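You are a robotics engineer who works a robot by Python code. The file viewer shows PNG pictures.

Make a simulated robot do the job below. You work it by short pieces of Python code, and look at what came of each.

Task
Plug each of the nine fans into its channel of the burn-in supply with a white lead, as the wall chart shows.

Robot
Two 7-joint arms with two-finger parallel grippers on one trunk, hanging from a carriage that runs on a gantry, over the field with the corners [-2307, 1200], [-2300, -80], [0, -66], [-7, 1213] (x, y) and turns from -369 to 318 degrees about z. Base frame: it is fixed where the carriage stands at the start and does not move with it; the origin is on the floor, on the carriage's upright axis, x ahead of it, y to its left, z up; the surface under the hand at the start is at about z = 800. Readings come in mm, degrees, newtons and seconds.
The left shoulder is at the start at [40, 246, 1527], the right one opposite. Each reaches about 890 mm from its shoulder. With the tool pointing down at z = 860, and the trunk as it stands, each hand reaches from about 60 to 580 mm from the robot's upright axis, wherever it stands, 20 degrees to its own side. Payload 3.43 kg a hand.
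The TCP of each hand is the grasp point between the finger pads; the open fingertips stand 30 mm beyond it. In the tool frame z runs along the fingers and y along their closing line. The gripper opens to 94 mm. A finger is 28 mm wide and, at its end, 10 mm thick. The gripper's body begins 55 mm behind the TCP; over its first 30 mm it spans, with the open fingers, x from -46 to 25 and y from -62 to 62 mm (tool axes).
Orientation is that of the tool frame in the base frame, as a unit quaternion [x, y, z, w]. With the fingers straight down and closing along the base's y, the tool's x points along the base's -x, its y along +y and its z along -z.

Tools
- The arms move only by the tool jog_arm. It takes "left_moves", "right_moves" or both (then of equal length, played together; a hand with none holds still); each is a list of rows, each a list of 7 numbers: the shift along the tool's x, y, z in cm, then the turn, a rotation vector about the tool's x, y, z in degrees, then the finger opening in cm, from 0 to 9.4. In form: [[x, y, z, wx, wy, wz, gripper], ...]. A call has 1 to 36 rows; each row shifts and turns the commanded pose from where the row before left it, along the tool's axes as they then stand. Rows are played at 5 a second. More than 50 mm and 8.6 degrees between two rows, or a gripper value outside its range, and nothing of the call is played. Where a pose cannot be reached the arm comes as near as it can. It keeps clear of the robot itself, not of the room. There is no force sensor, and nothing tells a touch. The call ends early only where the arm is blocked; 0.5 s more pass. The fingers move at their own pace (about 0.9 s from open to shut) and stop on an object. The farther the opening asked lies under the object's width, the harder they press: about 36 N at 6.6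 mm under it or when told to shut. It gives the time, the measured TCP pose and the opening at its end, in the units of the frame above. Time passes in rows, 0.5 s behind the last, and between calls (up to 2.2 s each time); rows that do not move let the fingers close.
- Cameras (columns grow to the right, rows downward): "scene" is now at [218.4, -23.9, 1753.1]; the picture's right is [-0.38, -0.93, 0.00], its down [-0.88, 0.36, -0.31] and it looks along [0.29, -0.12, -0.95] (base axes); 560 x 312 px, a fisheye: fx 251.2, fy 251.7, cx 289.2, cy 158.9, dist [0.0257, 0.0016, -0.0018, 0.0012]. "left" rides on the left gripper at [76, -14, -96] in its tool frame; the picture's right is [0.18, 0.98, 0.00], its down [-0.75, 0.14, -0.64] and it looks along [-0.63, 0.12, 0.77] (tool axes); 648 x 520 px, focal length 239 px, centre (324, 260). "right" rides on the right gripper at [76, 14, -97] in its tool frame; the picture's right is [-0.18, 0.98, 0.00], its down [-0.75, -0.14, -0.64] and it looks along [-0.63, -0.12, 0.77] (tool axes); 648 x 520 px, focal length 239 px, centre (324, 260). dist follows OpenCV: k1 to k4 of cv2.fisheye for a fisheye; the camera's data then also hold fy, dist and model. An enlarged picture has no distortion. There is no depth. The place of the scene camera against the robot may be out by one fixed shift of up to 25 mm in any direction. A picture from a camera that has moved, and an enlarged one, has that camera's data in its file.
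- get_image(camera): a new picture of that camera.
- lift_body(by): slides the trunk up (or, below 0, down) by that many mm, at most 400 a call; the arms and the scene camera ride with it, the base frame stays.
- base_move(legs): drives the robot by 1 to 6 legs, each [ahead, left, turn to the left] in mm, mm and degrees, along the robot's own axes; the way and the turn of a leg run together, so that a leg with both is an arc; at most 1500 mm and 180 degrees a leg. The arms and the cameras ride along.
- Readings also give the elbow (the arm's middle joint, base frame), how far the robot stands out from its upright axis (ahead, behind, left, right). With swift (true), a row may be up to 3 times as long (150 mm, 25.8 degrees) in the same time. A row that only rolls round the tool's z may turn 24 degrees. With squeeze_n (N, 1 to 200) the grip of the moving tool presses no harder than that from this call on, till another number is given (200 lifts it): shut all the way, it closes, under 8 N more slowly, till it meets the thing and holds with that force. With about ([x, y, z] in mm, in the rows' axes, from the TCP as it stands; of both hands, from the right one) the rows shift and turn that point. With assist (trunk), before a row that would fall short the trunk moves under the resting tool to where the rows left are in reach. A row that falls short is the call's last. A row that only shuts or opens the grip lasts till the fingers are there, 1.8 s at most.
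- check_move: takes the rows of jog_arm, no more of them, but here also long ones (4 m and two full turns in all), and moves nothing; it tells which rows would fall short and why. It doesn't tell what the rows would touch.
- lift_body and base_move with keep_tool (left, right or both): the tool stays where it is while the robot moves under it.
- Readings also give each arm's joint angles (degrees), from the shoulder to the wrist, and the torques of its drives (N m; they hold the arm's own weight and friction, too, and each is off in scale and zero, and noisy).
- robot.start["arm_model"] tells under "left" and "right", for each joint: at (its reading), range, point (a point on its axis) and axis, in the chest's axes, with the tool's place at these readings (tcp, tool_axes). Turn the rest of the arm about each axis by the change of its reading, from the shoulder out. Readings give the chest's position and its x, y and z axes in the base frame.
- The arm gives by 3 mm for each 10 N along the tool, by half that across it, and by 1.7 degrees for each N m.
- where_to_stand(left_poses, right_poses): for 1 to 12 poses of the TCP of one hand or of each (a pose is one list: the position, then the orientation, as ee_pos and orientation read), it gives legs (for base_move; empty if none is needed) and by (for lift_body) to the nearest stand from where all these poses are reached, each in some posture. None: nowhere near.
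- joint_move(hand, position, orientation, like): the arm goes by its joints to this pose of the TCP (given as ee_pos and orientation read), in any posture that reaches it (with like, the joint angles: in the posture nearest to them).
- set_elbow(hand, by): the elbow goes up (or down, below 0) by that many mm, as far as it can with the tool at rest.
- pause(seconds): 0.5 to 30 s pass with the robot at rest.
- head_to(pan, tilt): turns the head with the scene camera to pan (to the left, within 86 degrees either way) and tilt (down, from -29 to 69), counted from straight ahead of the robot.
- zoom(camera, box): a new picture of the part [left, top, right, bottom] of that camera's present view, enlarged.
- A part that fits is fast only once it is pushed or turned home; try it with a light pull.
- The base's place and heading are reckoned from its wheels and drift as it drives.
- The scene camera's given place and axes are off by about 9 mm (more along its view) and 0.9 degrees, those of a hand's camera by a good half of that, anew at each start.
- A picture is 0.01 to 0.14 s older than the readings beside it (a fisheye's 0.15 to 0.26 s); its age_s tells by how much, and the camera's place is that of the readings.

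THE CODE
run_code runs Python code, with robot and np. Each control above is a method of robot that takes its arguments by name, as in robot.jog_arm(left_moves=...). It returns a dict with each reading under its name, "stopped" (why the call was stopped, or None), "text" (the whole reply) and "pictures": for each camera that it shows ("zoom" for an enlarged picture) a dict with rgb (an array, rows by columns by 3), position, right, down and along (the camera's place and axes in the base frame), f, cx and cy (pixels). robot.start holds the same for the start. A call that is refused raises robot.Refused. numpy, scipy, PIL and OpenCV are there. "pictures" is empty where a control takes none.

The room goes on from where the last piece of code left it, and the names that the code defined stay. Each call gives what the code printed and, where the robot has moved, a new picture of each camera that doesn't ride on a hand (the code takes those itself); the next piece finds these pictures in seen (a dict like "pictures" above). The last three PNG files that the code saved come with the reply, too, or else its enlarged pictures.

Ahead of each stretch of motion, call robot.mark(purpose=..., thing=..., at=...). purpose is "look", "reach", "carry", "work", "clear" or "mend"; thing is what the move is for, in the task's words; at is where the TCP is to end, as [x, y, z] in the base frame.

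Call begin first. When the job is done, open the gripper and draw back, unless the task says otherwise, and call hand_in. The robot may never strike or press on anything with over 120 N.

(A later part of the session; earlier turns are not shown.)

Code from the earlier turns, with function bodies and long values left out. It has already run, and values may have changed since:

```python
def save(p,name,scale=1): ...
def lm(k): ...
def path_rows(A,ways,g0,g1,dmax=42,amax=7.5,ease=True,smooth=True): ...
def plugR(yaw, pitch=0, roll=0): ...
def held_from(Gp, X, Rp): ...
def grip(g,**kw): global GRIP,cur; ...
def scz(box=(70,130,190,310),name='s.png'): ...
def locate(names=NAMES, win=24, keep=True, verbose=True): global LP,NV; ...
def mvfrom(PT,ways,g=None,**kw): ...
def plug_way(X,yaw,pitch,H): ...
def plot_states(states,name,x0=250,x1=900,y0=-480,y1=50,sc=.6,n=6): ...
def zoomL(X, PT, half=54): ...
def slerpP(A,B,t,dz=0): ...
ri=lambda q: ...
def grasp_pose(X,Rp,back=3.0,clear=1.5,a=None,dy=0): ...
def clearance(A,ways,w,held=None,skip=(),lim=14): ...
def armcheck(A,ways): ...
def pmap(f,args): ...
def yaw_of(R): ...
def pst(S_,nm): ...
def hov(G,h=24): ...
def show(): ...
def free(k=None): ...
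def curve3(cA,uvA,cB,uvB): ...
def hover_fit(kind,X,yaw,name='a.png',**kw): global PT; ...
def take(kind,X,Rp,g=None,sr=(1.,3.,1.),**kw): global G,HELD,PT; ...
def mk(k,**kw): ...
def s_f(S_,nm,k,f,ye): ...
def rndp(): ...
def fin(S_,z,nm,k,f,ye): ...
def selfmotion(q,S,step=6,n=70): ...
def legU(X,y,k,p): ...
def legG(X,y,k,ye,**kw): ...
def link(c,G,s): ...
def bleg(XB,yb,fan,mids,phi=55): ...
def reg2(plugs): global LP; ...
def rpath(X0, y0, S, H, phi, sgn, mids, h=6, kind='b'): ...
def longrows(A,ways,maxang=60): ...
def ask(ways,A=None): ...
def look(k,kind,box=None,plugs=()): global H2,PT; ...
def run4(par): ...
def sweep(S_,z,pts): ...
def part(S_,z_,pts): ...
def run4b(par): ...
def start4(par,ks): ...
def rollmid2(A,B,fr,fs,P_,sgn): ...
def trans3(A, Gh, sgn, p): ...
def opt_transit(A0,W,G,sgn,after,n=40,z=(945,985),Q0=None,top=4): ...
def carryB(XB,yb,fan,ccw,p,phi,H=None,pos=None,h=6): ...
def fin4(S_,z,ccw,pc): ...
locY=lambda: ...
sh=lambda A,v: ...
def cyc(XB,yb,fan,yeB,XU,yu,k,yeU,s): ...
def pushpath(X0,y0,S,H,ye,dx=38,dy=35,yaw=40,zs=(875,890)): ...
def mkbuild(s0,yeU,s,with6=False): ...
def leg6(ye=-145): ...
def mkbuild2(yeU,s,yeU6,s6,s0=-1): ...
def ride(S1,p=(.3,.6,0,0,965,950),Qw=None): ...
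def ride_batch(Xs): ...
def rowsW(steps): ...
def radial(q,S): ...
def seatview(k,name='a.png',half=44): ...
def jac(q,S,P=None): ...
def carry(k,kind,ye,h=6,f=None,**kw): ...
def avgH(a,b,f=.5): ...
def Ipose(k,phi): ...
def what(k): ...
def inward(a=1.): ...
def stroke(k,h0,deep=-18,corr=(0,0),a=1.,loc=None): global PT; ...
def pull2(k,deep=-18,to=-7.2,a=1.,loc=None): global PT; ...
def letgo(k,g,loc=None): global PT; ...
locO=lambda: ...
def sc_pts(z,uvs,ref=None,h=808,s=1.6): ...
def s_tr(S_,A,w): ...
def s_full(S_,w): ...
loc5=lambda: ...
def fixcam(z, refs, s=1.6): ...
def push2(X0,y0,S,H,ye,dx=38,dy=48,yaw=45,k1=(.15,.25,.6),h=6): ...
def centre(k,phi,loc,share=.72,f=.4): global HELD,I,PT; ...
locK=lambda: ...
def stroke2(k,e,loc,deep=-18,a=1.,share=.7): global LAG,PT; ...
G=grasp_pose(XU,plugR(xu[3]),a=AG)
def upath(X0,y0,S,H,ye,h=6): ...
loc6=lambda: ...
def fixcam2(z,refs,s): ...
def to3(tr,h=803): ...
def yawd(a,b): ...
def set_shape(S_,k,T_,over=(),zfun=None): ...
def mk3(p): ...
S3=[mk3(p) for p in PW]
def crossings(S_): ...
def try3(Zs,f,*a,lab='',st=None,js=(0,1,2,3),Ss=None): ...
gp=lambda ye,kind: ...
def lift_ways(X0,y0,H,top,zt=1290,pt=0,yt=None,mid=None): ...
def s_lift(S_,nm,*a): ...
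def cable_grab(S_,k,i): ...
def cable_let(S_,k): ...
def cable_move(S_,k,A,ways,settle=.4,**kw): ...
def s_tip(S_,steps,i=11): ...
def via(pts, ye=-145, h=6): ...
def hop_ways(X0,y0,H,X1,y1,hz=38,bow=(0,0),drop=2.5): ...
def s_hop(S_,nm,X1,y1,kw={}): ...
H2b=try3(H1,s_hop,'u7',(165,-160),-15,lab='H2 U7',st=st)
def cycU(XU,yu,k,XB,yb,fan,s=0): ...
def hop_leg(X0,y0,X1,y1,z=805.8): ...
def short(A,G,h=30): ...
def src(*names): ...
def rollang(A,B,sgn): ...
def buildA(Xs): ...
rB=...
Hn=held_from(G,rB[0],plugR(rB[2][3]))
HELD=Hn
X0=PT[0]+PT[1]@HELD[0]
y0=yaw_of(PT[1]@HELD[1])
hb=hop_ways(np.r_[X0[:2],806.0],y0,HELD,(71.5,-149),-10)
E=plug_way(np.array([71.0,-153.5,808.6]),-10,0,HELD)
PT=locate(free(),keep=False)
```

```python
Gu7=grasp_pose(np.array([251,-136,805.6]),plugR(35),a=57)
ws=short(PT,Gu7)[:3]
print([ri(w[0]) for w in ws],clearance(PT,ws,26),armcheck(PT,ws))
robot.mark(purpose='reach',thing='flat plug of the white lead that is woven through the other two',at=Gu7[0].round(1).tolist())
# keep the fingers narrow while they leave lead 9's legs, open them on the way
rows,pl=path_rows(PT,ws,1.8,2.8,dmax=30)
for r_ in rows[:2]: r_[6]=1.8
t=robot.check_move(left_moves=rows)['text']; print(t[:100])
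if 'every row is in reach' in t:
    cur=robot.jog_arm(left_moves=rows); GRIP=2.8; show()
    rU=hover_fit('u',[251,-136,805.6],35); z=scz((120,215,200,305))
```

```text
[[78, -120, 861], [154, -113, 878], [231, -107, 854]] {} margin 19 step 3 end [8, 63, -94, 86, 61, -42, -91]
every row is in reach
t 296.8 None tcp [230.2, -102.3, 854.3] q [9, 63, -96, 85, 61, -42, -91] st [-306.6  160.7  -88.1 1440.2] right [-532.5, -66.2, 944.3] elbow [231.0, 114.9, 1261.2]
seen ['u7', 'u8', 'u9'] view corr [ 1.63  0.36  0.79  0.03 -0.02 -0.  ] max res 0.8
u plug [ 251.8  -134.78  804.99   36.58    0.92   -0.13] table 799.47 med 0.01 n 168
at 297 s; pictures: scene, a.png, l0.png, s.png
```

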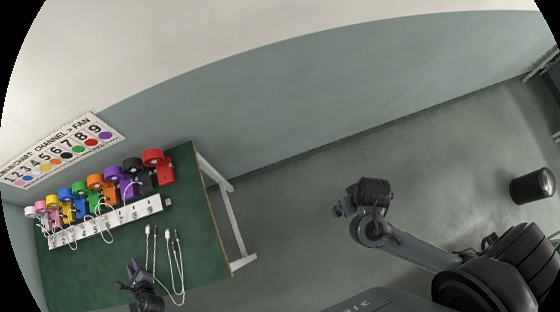

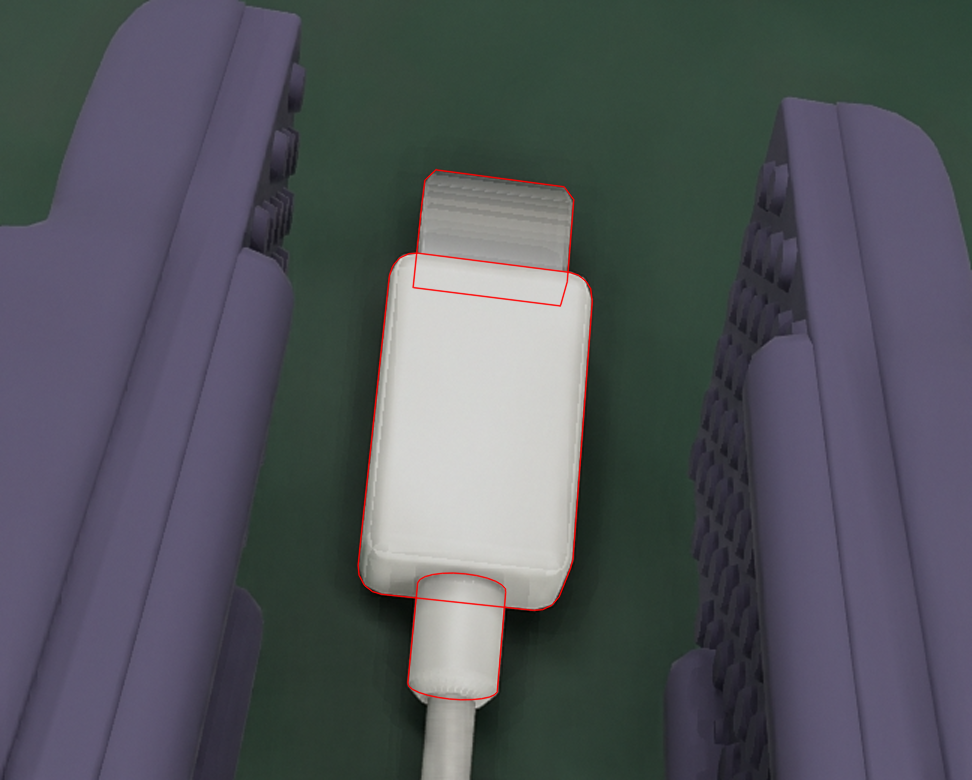

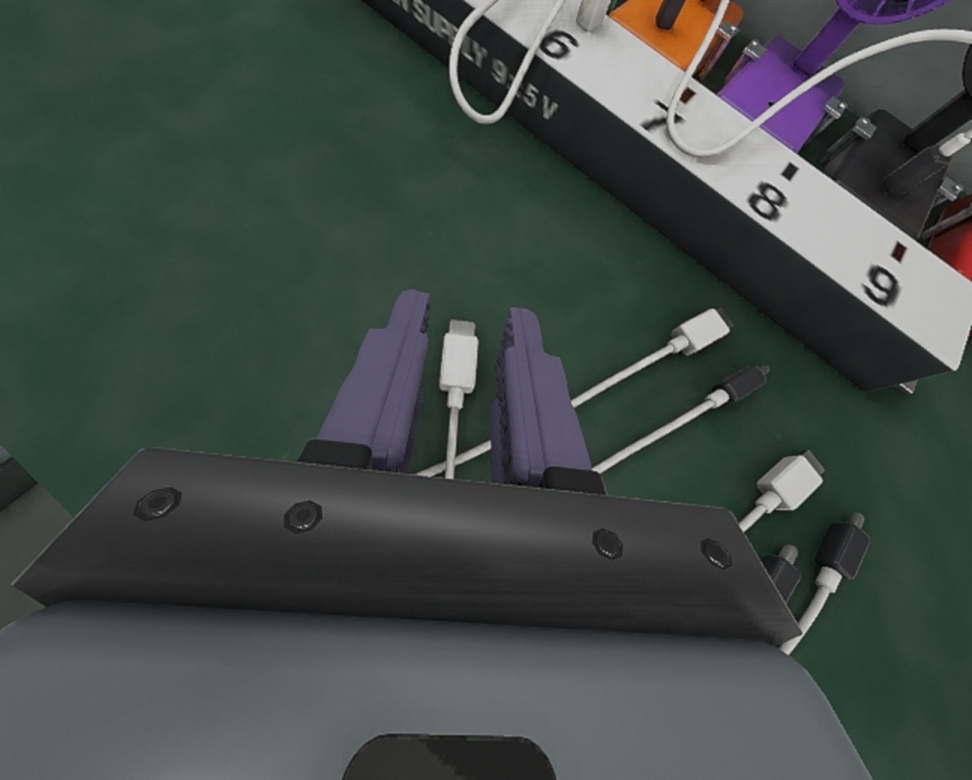

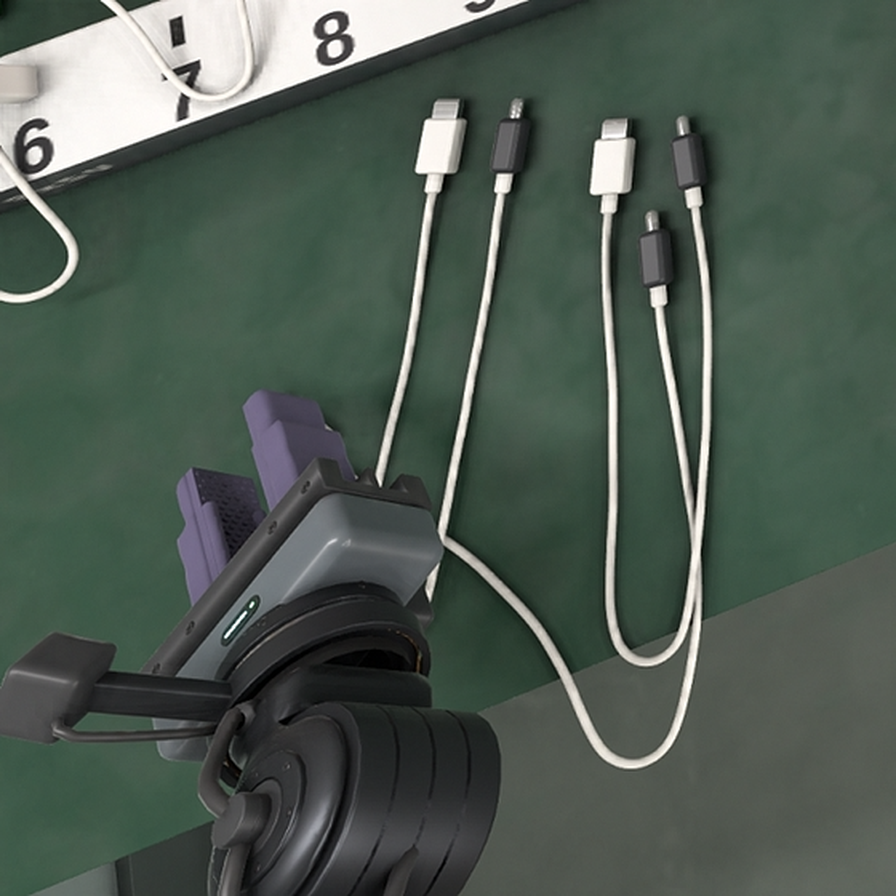

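```python
take('u',rU[0],plugR(rU[2][3]))
PT=locate(free(),keep=False)
HELD=held_from(G,rU[0],plugR(rU[2][3]))
X0=PT[0]+PT[1]@HELD[0]; y0=yaw_of(PT[1]@HELD[1]); print(X0,y0)
hu=hop_ways(np.r_[X0[:2],805.6],y0,HELD,(168,-160),-17,drop=4.5)
print([ri(w[0]) for w in hu]); print(clearance(PT,hu,15,held=HELD)); print(armcheck(PT,hu))
if 14<cur['left_grip_width']<15.6:
    robot.mark(purpose='carry',thing='flat plug of the woven lead, back out of the other lead to untangle them',at=hu[-1][0].round(1).tolist())
    mvfrom(PT,hu[:3],dmax=30)
    PT=locate(free(),keep=False); save(LP,'l0.png',1.5); z=scz((120,215,200,305)); print(PT[0]+PT[1]@HELD[0])
```

```text
t 297.9 stop None read [229.2, -106.0, 829.4] grip 28.0 q [9, 59, -95, 80, 58, -43, -87] chest 1440.2
t 298.6 grip 14.5 None
held shift(d,w,u) [-0.38  0.15  0.31] turn [-0.08  1.81 -0.  ] sd [0.26 0.05 0.45 0.59 0.3  0.34] med 0.02 n 76 X [-1.27 -0.11 43.01] tilt 58.8
seen ['u7', 'u8'] view corr [ 1.21  1.37 -0.14  0.07 -0.07 -0.02] max res 0.2
[ 251.34 -134.77  805.09] 37.02917555959366
[[227, -106, 851], [203, -112, 868], [181, -124, 855], [178, -126, 835]]
{('finger', 'bench'): (6.7, 0.96), ('plug', 'bench'): (5.1, 0.96)}
margin 22 step 6 end [16, 63, -106, 70, 54, 7, -101]
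t 300.8 stop None read [179.4, -123.9, 855.5] grip 14.5 q [15, 68, -104, 77, 53, 4, -103] chest 1440.2
seen ['u8', 'u9'] view corr [ 0.37 -0.02 -0.31 -0.    0.02 -0.04] max res 0.2
[ 170.81 -159.42  830.1 ]
at 301 s; pictures: scene, a.png, l0.png, s.png
```

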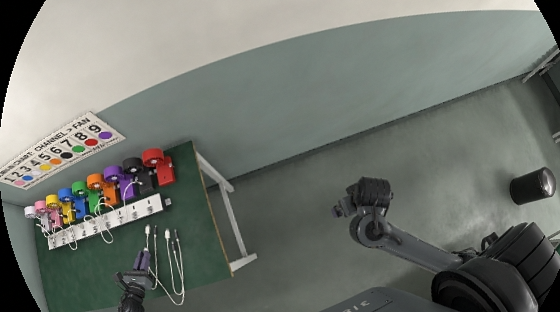

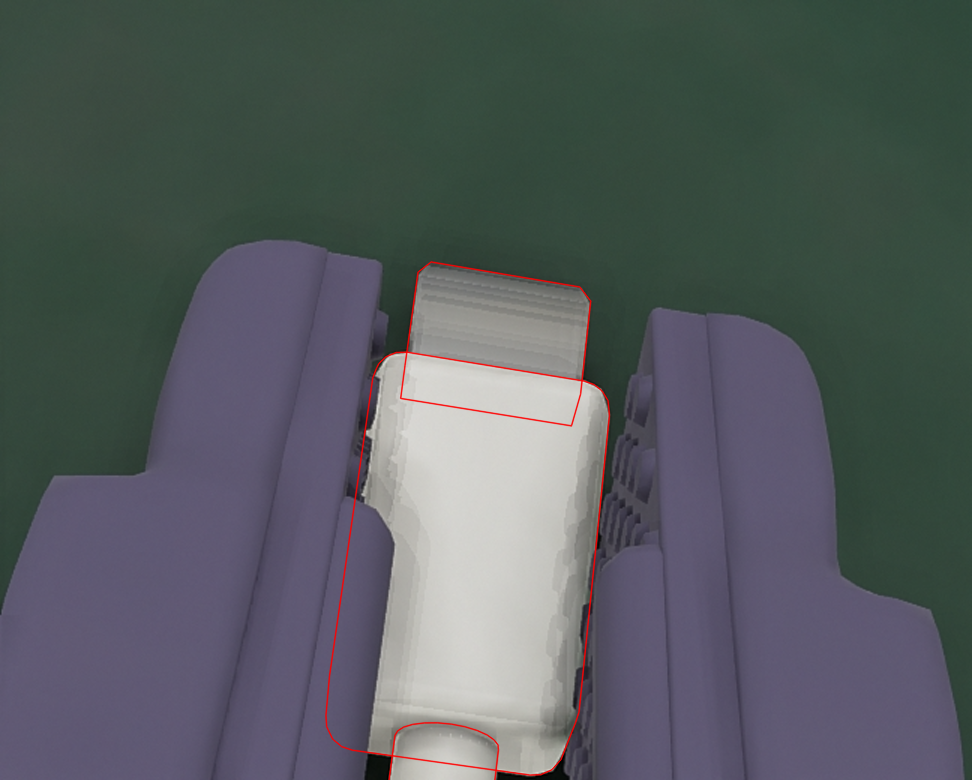

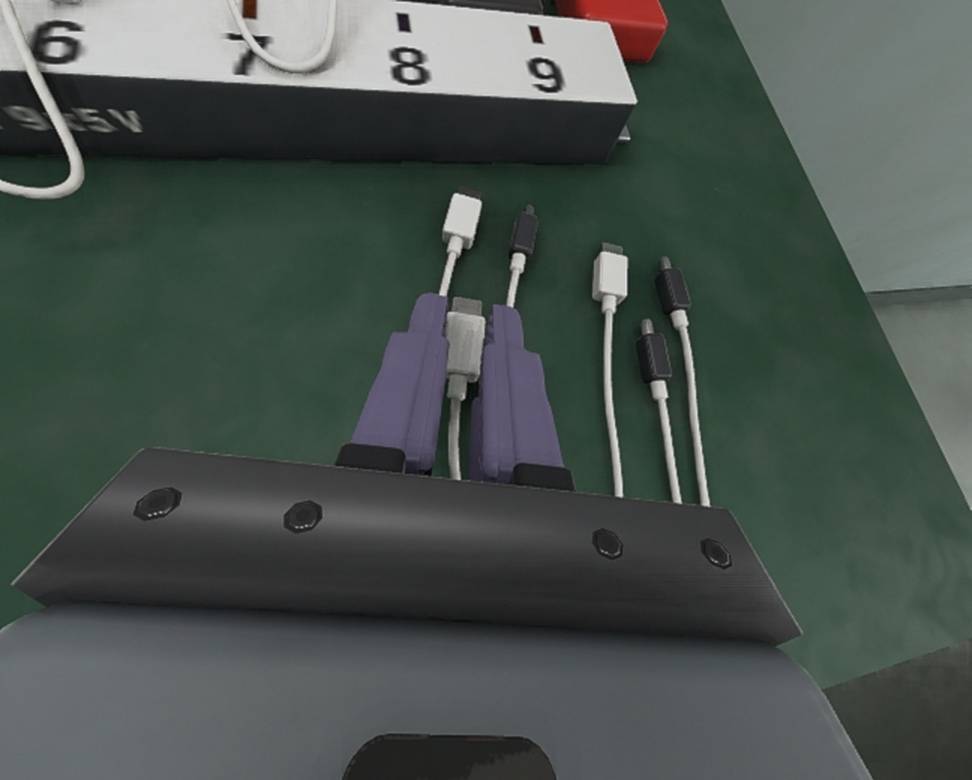

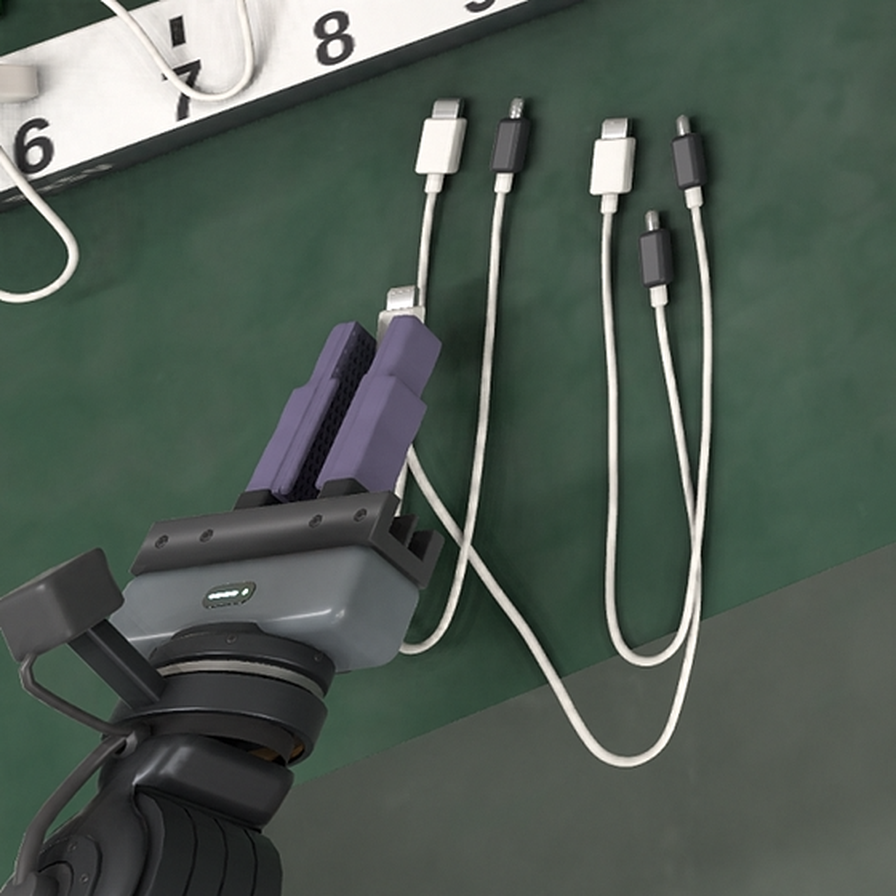

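```python
E=plug_way(np.array([165.5,-160,809.3]),-17,0,HELD)
mvfrom(PT,[(E[0]+[1.5,0,9],E[1]),E],dmax=10,ease=False)
PT=locate(free(),keep=False); print(PT[0]+PT[1]@HELD[0])
robot.mark(purpose='clear',thing='let go of the flat plug',at=(E[0]+[0,0,30]).round(1).tolist())
grip(2.1); PT=locate(free(),keep=False); save(LP,'l0.png',1.5); z=scz((120,215,200,305))
```

```text
t 301.8 stop None read [178.2, -124.9, 833.5] grip 14.5 q [16, 63, -106, 70, 55, 6, -101] chest 1440.6
seen [] view corr [0. 0. 0. 0. 0. 0.] max res 0.0
[ 167.79 -158.91  810.71]
t 302.5 grip 20.9 None
seen [] view corr [0. 0. 0. 0. 0. 0.] max res 0.0
at 303 s; pictures: scene, l0.png, s.png
```

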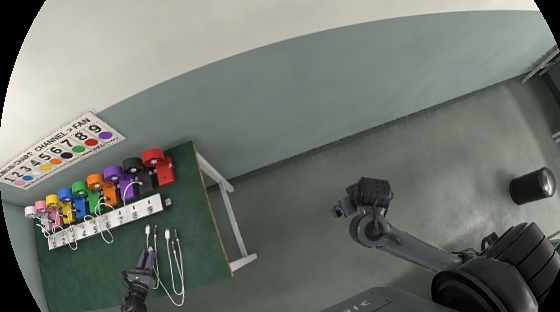

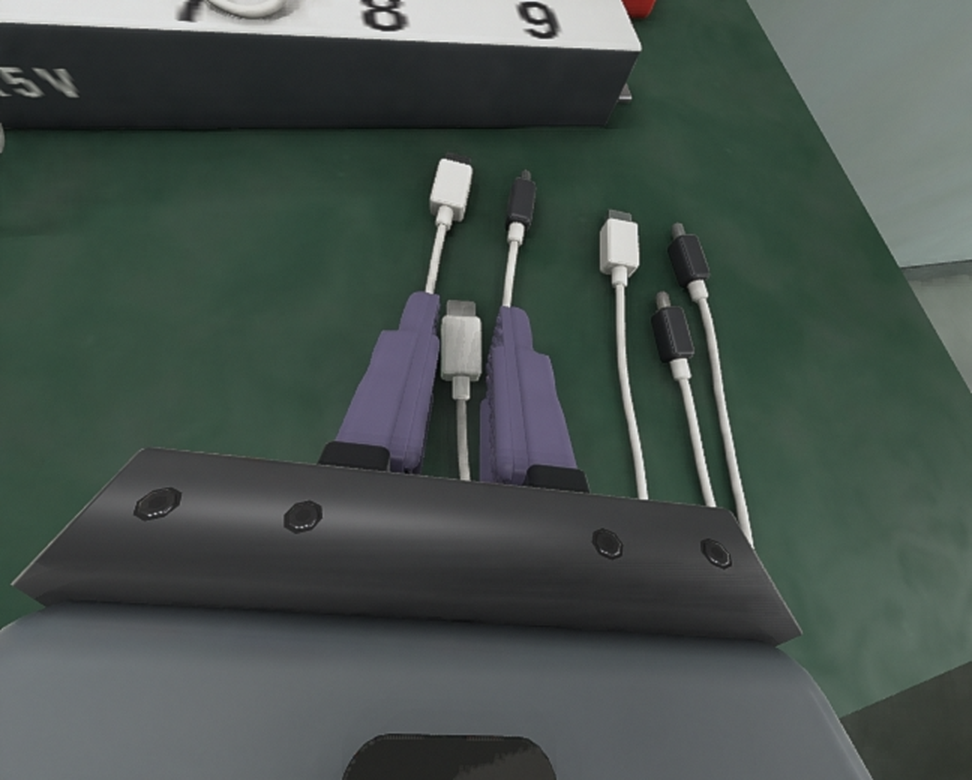

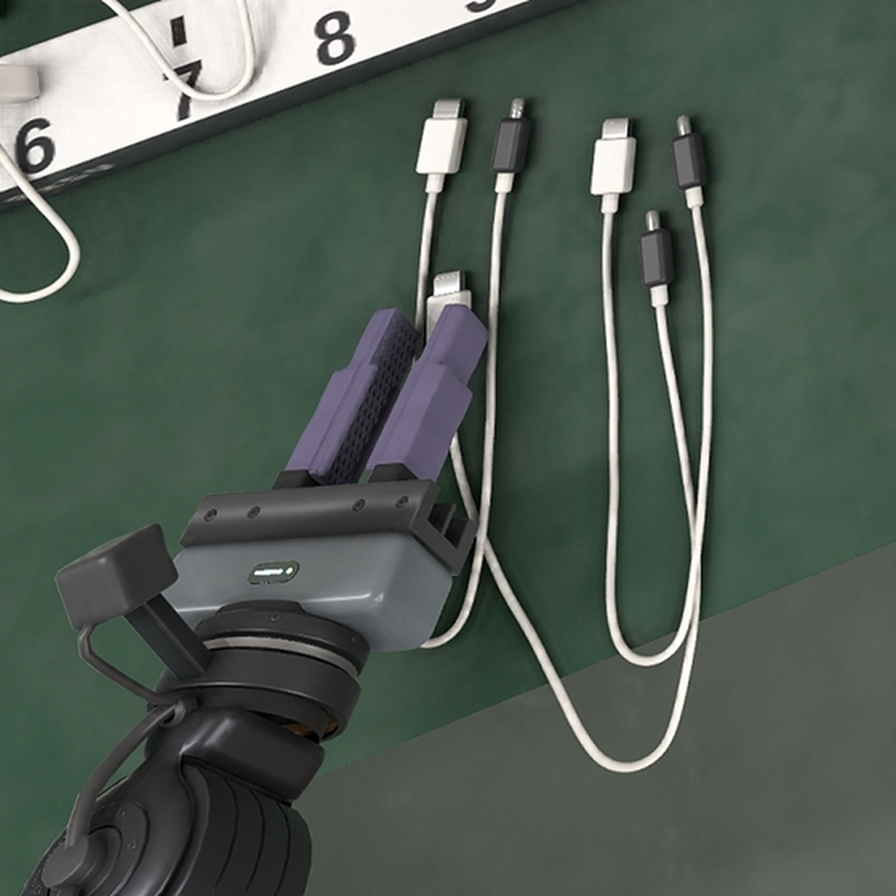

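```python
Gu8=grasp_pose(np.array([156.1,-241.7,805.6]),plugR(-20),a=57)
ws=[(PT[0]+[0,-3,22],PT[1]),(hov(Gu8)[0]*.6+PT[0]*.4+[0,0,18],slerpP(PT,Gu8,.6)[1]),hov(Gu8)]
print([ri(w[0]) for w in ws],clearance(PT,ws+[Gu8],26),armcheck(PT,ws))
robot.mark(purpose='reach',thing='flat plug of the white lead for channel 7',at=Gu8[0].round(1).tolist())
rows,pl=path_rows(PT,ws,2.1,2.6,dmax=26)
for r_ in rows[:2]: r_[6]=2.1
t=robot.check_move(left_moves=rows)['text']; print(t[:100])
if 'every row is in reach' in t:
    cur=robot.jog_arm(left_moves=rows); GRIP=2.6; show()
    rU=hover_fit('u',[156.1,-241.7,805.6],-20); z=scz((120,215,200,305))
```

```text
[[178, -128, 857], [172, -175, 864], [168, -208, 854]] {('finger', 'bench'): (1.5, 0.92)} margin 29 step 5 end [26, 63, -105, 71, 43, 9, -102]
every row is in reach
t 304.2 None tcp [167.2, -208.1, 853.4] q [25, 64, -104, 71, 42, 10, -102] st [-304.7  159.8  -88.1 1440.6] right [-532.5, -66.4, 944.3] elbow [234.1, 68.7, 1280.5]
seen ['u7', 'u8', 'u9', 'red'] view corr [ 0.1  -1.06  0.46 -0.04 -0.03 -0.02] max res 0.5
u plug [ 156.02 -242.02  805.11  -20.33    0.34    0.11] table 799.59 med 0.01 n 171
at 304 s; pictures: scene, a.png, l0.png, s.png
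```

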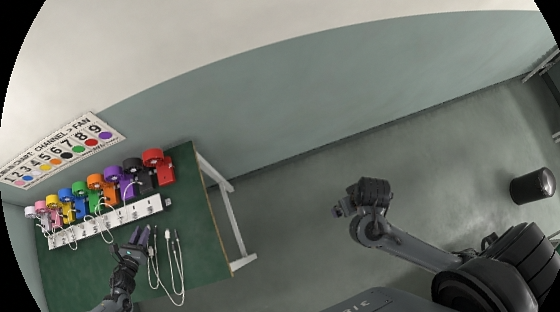

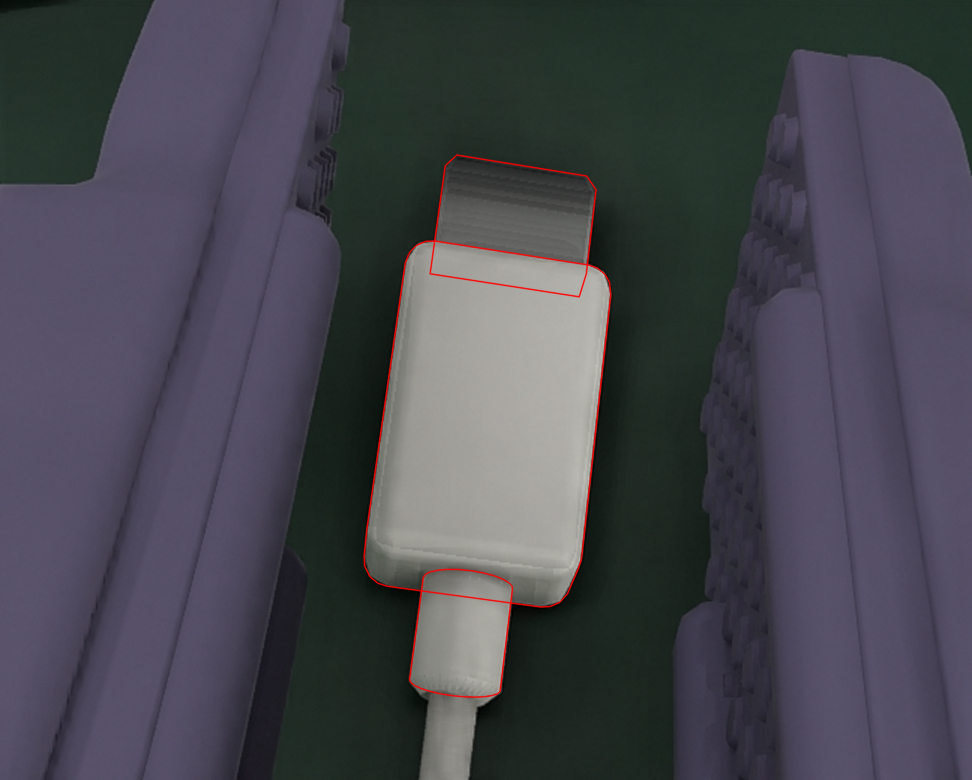

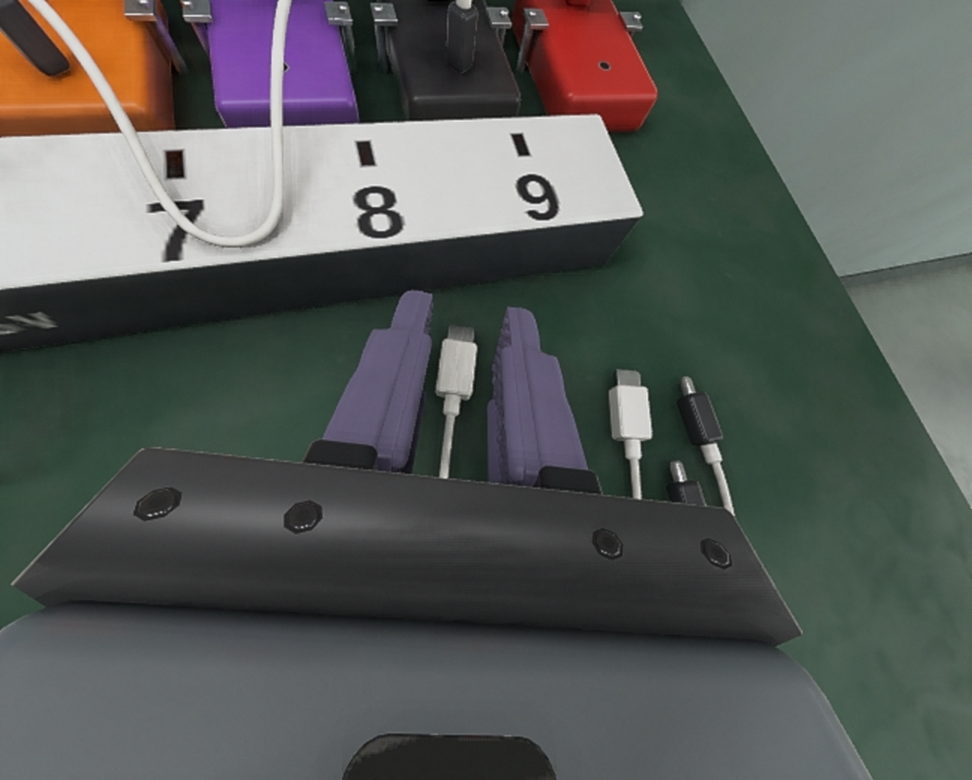

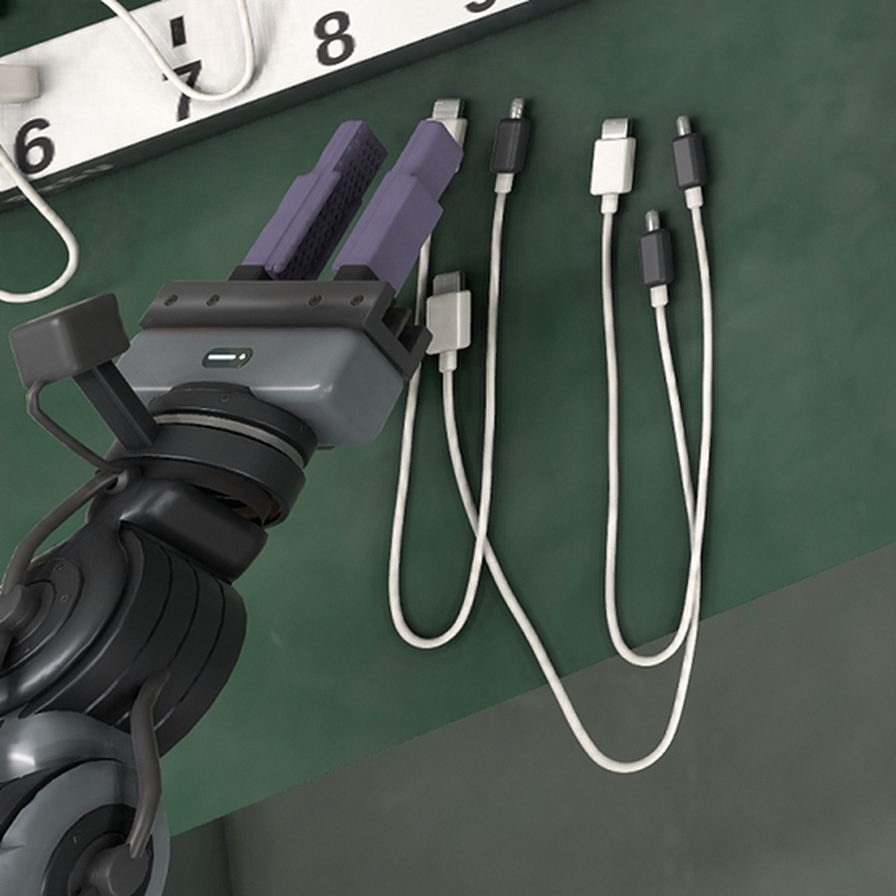

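```python
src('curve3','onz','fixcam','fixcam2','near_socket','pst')
zs_=scz((95,180,150,235),'s.png')
zl=zoomL(np.array([225,-335,860.]),PT,130); save(zl,'a.png',1.5)
print(zl['rgb'].shape,zs_['rgb'].shape)
```

```text
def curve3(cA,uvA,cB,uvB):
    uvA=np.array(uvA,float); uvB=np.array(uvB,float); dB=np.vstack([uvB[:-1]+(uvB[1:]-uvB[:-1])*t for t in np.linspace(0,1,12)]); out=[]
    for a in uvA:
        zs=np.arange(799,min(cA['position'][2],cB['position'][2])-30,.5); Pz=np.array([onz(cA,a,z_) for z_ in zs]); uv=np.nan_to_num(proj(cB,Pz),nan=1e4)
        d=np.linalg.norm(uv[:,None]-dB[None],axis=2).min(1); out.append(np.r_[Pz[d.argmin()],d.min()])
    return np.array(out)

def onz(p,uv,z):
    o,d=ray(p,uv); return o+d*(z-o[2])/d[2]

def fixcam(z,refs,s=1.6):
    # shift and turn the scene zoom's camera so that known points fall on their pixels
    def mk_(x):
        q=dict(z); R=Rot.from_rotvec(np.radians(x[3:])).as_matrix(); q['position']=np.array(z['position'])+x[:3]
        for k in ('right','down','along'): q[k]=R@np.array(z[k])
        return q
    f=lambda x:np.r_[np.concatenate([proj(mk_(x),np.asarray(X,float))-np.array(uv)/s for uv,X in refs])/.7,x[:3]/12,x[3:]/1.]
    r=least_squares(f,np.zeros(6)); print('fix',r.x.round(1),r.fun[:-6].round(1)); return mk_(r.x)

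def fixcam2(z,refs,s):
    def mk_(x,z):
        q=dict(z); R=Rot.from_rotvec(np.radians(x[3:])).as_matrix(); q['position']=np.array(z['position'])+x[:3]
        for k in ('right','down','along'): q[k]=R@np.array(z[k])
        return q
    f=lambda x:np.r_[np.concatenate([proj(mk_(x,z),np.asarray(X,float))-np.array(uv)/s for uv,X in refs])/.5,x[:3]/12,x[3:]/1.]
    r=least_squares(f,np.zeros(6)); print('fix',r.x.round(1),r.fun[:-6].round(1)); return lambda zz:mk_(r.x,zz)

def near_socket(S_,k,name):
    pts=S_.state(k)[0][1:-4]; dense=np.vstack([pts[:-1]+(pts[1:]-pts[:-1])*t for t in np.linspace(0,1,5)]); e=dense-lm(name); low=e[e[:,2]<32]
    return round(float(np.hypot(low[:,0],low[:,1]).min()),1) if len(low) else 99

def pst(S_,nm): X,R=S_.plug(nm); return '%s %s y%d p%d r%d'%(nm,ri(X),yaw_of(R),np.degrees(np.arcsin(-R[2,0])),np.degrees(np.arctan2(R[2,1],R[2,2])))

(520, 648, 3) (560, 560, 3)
at 304 s; pictures: s.png, a.png
```

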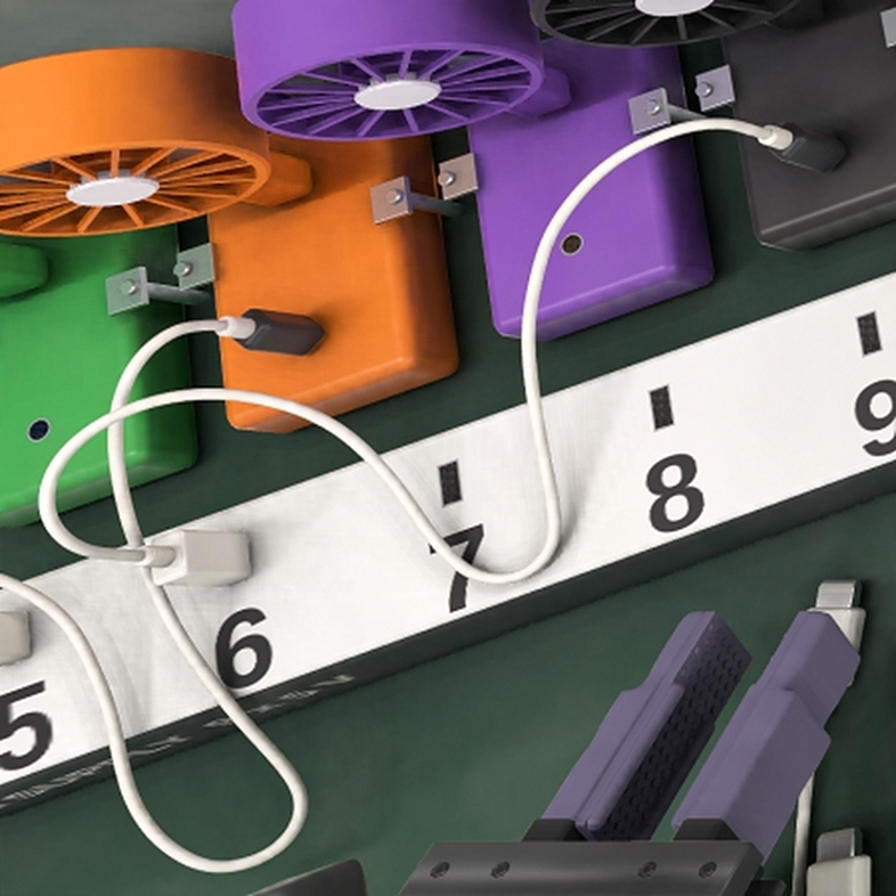

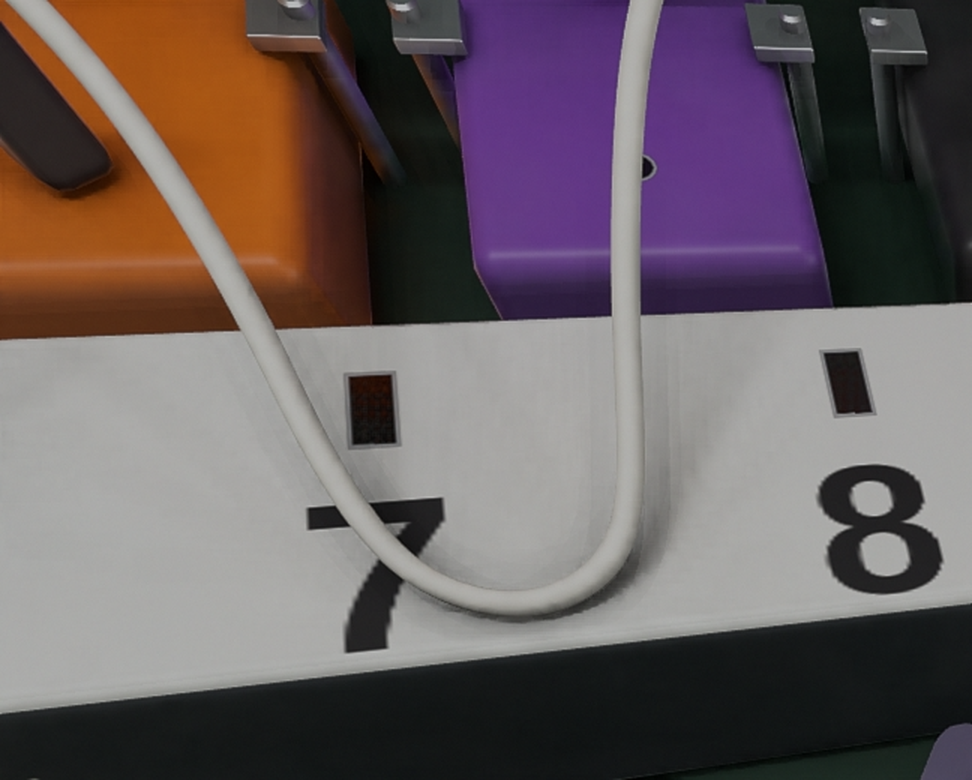

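```python
fx=fixcam2(zs_,[((450,482),lm('u7')),((661,407),lm('u8')),((870,332),lm('u9')),((571,244),lm('purple')),((38,430),lm('green'))],1.6)
zsf=fx(zs_)
uvS=np.array([(150,556),(100,553),(58,530),(46,495),(65,450),(110,417),(160,399),(220,395),(280,406),(340,433),(380,468),(410,508),(440,550),(470,572),(500,579),(535,565),(553,530),(548,480),(536,420),(528,350),(532,290),(552,232),(590,180),(640,143),(700,124),(760,131)])/1.6
uvL=np.array([(25,0),(95,80),(170,185),(245,310),(300,425),(345,500),(400,560),(460,594),(520,604),(580,588),(620,548),(631,490),(628,380),(626,260),(628,150),(636,60),(645,0)])/1.5
C6=curve3(zl,uvL,zsf,uvS); print(np.round(C6,1))
```

```text
fix [-7.9 14.9 -5.2  0.  -0.  -0.3] [ 0.2  0.5  0.9 -0.4 -0.9  0.4  0.2 -0.4 -0.4 -0.1]
[[ 266.  -343.2  874.5    0.3]
 [ 263.5 -339.5  869.     1. ]
 [ 259.7 -330.1  863.5    0.5]
 [ 256.1 -317.4  857.     0.4]
 [ 254.8 -306.3  849.5    0.5]
 [ 251.  -295.2  847.5    0.5]
 [ 246.7 -287.8  844.     0.8]
 [ 240.5 -282.9  842.     0.2]
 [ 233.8 -282.   840.     0.7]
 [ 230.2 -296.   826.     0.2]
 [ 219.7 -290.7  839.5    3.3]
 [ 210.7 -276.   864.5    0.2]
 [ 204.4 -269.   885.     0.3]
 [ 199.9 -265.7  899.     0.4]
 [ 205.  -335.   864.5    0.4]
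 [ 201.1 -343.6  870.     0.2]
 [ 198.6 -356.1  870.     0.1]]
at 304 s; pictures: none, as the robot has not moved
```

```python
take('u',rU[0],plugR(rU[2][3]))
PT=locate(free(),keep=False)
def f7(X0,y0,S,H,ye):
    X0=np.asarray(X0,float); E=np.r_[S[:2],S[2]+8.92]
    return [plug_way(X0+[2,3,24],y0+(ye-y0)*.03,5,H),plug_way([184,-258,880],y0+(ye-y0)*.2,30,H),plug_way([222,-292,900],y0+(ye-y0)*.65,75,H),plug_way(E+[-11,-1,34],y0+(ye-y0)*.97,90,H),plug_way(E+[-10,-1,6],ye,90,H)]
c=carry('u7','u',-90,f=f7); print([ri(w[0]) for w in c])
```

```text
t 305.0 stop None read [168.4, -206.5, 829.7] grip 25.8 q [23, 59, -102, 64, 44, 11, -100] chest 1440.6
t 305.7 grip 14.9 None
held shift(d,w,u) [ 0.75  0.   -0.32] turn [-0.63  1.24 -0.26] sd [0.11 0.03 0.18 0.6  0.26 0.26] med 0.03 n 88 X [-1.09  0.04 44.23] tilt 58.2
seen ['u7', 'u8', 'u9', 'red'] view corr [ 0.35 -0.01  0.56  0.02 -0.02  0.05] max res 0.4
y0 -20.6 {('finger', 'bench'): (12.1, 0.0), ('plug', 'bench'): (9.6, 0.0), ('plug', 'strip'): (5.9, 0.98)}
margin 18 step 7 end [71, 36, -124, 57, -57, -20, -151]
every row is in reach
[[171, -207, 857], [195, -241, 919], [209, -297, 942], [216, -321, 920], [217, -320, 892]]
at 306 s; pictures: scene, a.png
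```

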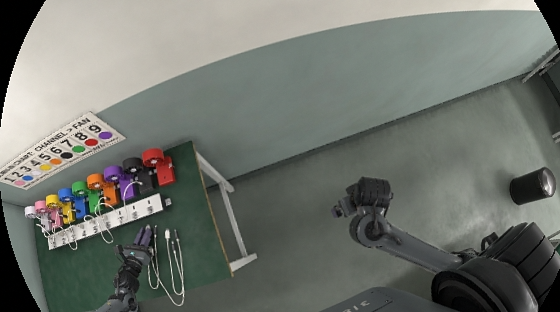

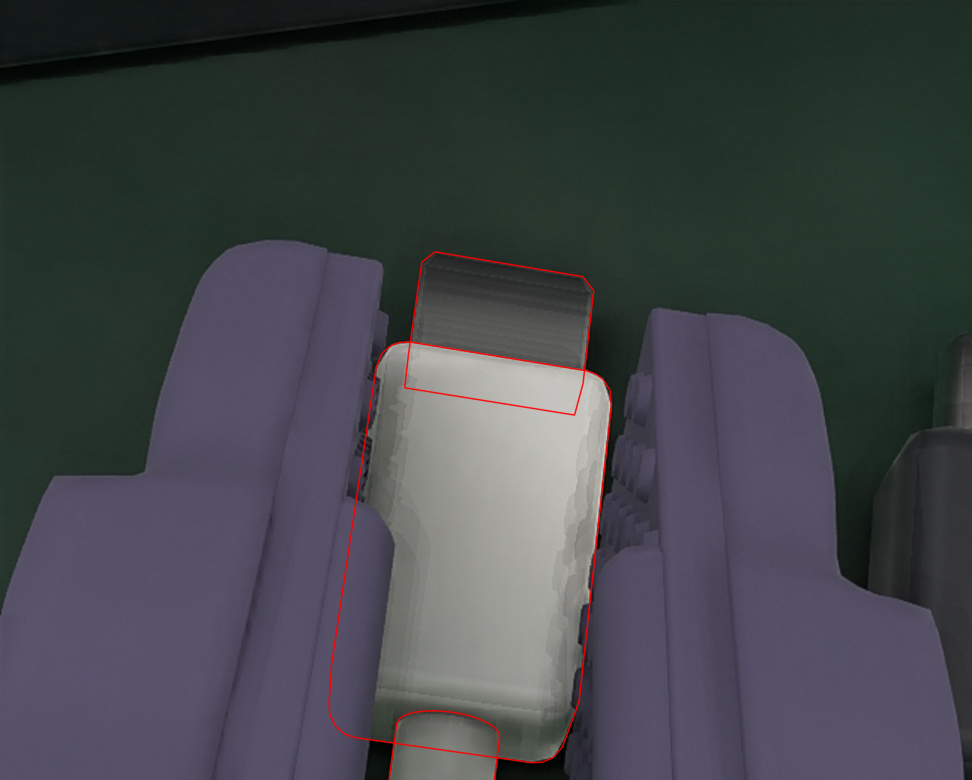

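```python
st={}
print(type(H2b), list(H2b.keys()) if hasattr(H2b,'keys') else len(H2b))
A7=try3(H2b,s_f,'u8','u7',lambda X0,y0,S,H:f7(X0,y0,S,H,-90)+[plug_way(np.r_[S[:2],S[2]+11.5],-90,90,H)],-90,lab='f7',st=st)
plot_states({k:list(v.values()) if isinstance(v,dict) else v for k,v in st.items()},'a.png',x0=-50,x1=450,y0=-440,y1=80,sc=.9,n=2)
```

```text
<class 'dict'> [0, 1, 2, 3]
f7 0 119.2 ['u7 [166, -161, 805] y-10 p0 r0', 'b7 [70, -155, 806] y-9 p0 r0', 'b8 [123, -228, 806] y-73 p0 r0', 'u9 [79, -203, 805] y-10 p0 r0', 'b9 [45, -191, 806] y-13 p0 r0'] ['7.14<9.12']
f7 1 118.6 ['u7 [166, -161, 805] y-10 p0 r0', 'b7 [70, -155, 806] y-10 p0 r0', 'b8 [124, -229, 806] y-73 p0 r0', 'u9 [79, -203, 805] y-10 p0 r0', 'b9 [45, -191, 806] y-14 p0 r0'] ['7.14<9.12']
f7 2 110.6 ['u7 [166, -161, 805] y-10 p0 r0', 'b7 [69, -155, 806] y-12 p0 r0', 'b8 [124, -228, 806] y-72 p0 r0', 'u9 [79, -203, 805] y-10 p0 r0', 'b9 [45, -191, 806] y-13 p0 r0'] ['7.14<9.11']
f7 3 108.2 ['u7 [167, -161, 805] y-9 p0 r0', 'b7 [70, -156, 806] y-9 p0 r0', 'b8 [122, -231, 806] y-80 p0 r0', 'u9 [79, -203, 805] y-10 p0 r0', 'b9 [45, -191, 806] y-13 p0 r0'] ['7.14<9.12']
at 306 s; pictures: a.png
```

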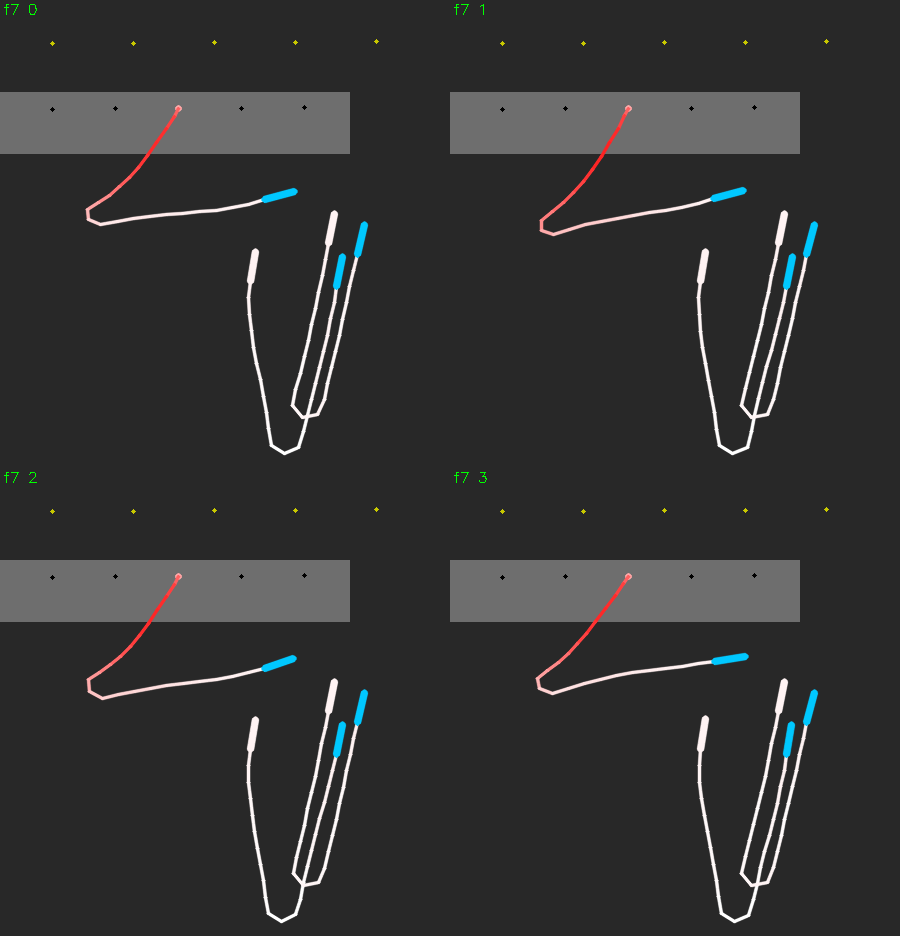

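```python
def mk7(p1,p2,h3=30):
    def f(X0,y0,S,H,ye=-90):
        X0=np.asarray(X0,float); E=np.r_[S[:2],S[2]+8.92]
        return [plug_way(X0+[1,2,24],y0+(ye-y0)*.03,4,H),plug_way(p1[:3],y0+(ye-y0)*p1[3],p1[4],H),plug_way(p2[:3],y0+(ye-y0)*p2[3],p2[4],H),plug_way(E+[-12,-1,h3],y0+(ye-y0)*.97,90,H),plug_way(E+[-10,-1,6],ye,90,H)]
    return f
V={'a':((165,-262,868,.05,15),(205,-312,888,.35,55)),
   'b':((160,-265,872,.0,30),(200,-318,892,.2,80)),
   'c':((170,-260,866,.4,10),(215,-305,885,.9,45)),
   'd':((150,-270,868,.0,10),(190,-335,895,.3,50)),
   'e':((175,-258,872,-.2,35),(222,-305,890,.2,85))}
for k_,(p1,p2) in V.items():
    f=mk7(p1,p2); print(k_)
    def one(j):
        S_=S3[j]; S_.restore(H2b[j]); s_f(S_,'u8','u7',lambda X0,y0,S,H:f(X0,y0,S,H)+[plug_way(np.r_[S[:2],S[2]+11.5],-90,90,H)],-90); return pst(S_,'b8'),pst(S_,'u7')
    print(pmap(one,[(j,) for j in range(4)]))
```

```text
a
[('b8 [122, -228, 806] y-68 p0 r0', 'u7 [166, -161, 805] y-10 p0 r0'), ('b8 [123, -228, 806] y-73 p0 r0', 'u7 [166, -161, 805] y-10 p0 r0'), ('b8 [123, -227, 806] y-71 p0 r0', 'u7 [166, -161, 805] y-10 p0 r0'), ('b8 [122, -230, 806] y-74 p0 r0', 'u7 [166, -161, 805] y-9 p0 r0')]
b
[('b8 [124, -229, 806] y-71 p0 r0', 'u7 [166, -161, 805] y-9 p0 r0'), ('b8 [124, -230, 806] y-73 p0 r0', 'u7 [166, -161, 805] y-10 p0 r0'), ('b8 [125, -228, 806] y-70 p0 r0', 'u7 [166, -161, 805] y-10 p0 r0'), ('b8 [124, -231, 806] y-79 p0 r0', 'u7 [166, -161, 805] y-9 p0 r0')]
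c
[('b8 [121, -227, 806] y-56 p0 r0', 'u7 [166, -161, 805] y-9 p0 r0'), ('b8 [122, -228, 806] y-81 p0 r0', 'u7 [166, -161, 805] y-9 p0 r0'), ('b8 [122, -227, 806] y-69 p0 r0', 'u7 [166, -161, 805] y-10 p0 r0'), ('b8 [120, -228, 806] y-65 p0 r0', 'u7 [166, -161, 805] y-9 p0 r0')]
d
[('b8 [122, -227, 806] y-74 p0 r0', 'u7 [166, -161, 805] y-10 p0 r0'), ('b8 [124, -228, 806] y-76 p0 r0', 'u7 [166, -161, 805] y-10 p0 r0'), ('b8 [124, -226, 806] y-74 p0 r0', 'u7 [166, -161, 805] y-10 p0 r0'), ('b8 [121, -230, 806] y-79 p0 r0', 'u7 [166, -161, 805] y-9 p0 r0')]
e
[('b8 [124, -229, 806] y-66 p0 r0', 'u7 [166, -161, 805] y-9 p0 r0'), ('b8 [124, -229, 806] y-68 p0 r0', 'u7 [166, -161, 805] y-10 p0 r0'), ('b8 [124, -228, 806] y-65 p0 r0', 'u7 [166, -161, 805] y-10 p0 r0'), ('b8 [124, -231, 806] y-73 p0 r0', 'u7 [166, -161, 805] y-9 p0 r0')]
at 306 s; pictures: none, as the robot has not moved
```

```python
f=mk7((176,-257,874,.05,30),(222,-300,895,.45,80),h3=32)
c=carry('u7','u',-90,f=f)
cl=clearance(PT,c,cur['left_grip_width'],held=HELD)
if all(v[0]>5 for v in cl.values()):
    robot.mark(purpose='carry',thing='flat plug of a white lead to channel 7',at=c[-1][0].round(1).tolist())
    if mvfrom(PT,c): look('u7','u',box=(100,185,200,305),plugs=['u6'])
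```

```text
y0 -20.6 {('finger', 'bench'): (12.2, 0.0), ('plug', 'bench'): (9.9, 0.0), ('plug', 'strip'): (5.9, 0.98)}
margin 12 step 7 end [71, 36, -126, 57, -57, -19, -150]
every row is in reach
t 310.0 stop None read [217.7, -318.7, 889.3] grip 14.9 q [71, 36, -127, 57, -57, -18, -150] chest 1439.8
u6 score 2.14; used ['u8', 'green', 'purple', 'u6'] view corr [-1.69 -1.32  0.47  0.19 -0.01  0.25] max res 5.6
held shift(d,w,u) [ 0.35  0.11 -0.3 ] turn [-1.7  -0.03 -0.77] sd [0.16 0.03 0.26 0.64 0.44 0.28] med 0.13 n 92 X [-1.17 -0.06 44.69] tilt 58.2
tip - socket [-8.19 -2.27  2.76] axis [0.2 0.2] yaw of width 0.2
tip - socket [-7.9  -2.26  2.42] axis [0.2 1. ] yaw of width 1.9
at 310 s; pictures: scene, a.png, l0.png, s.png
```

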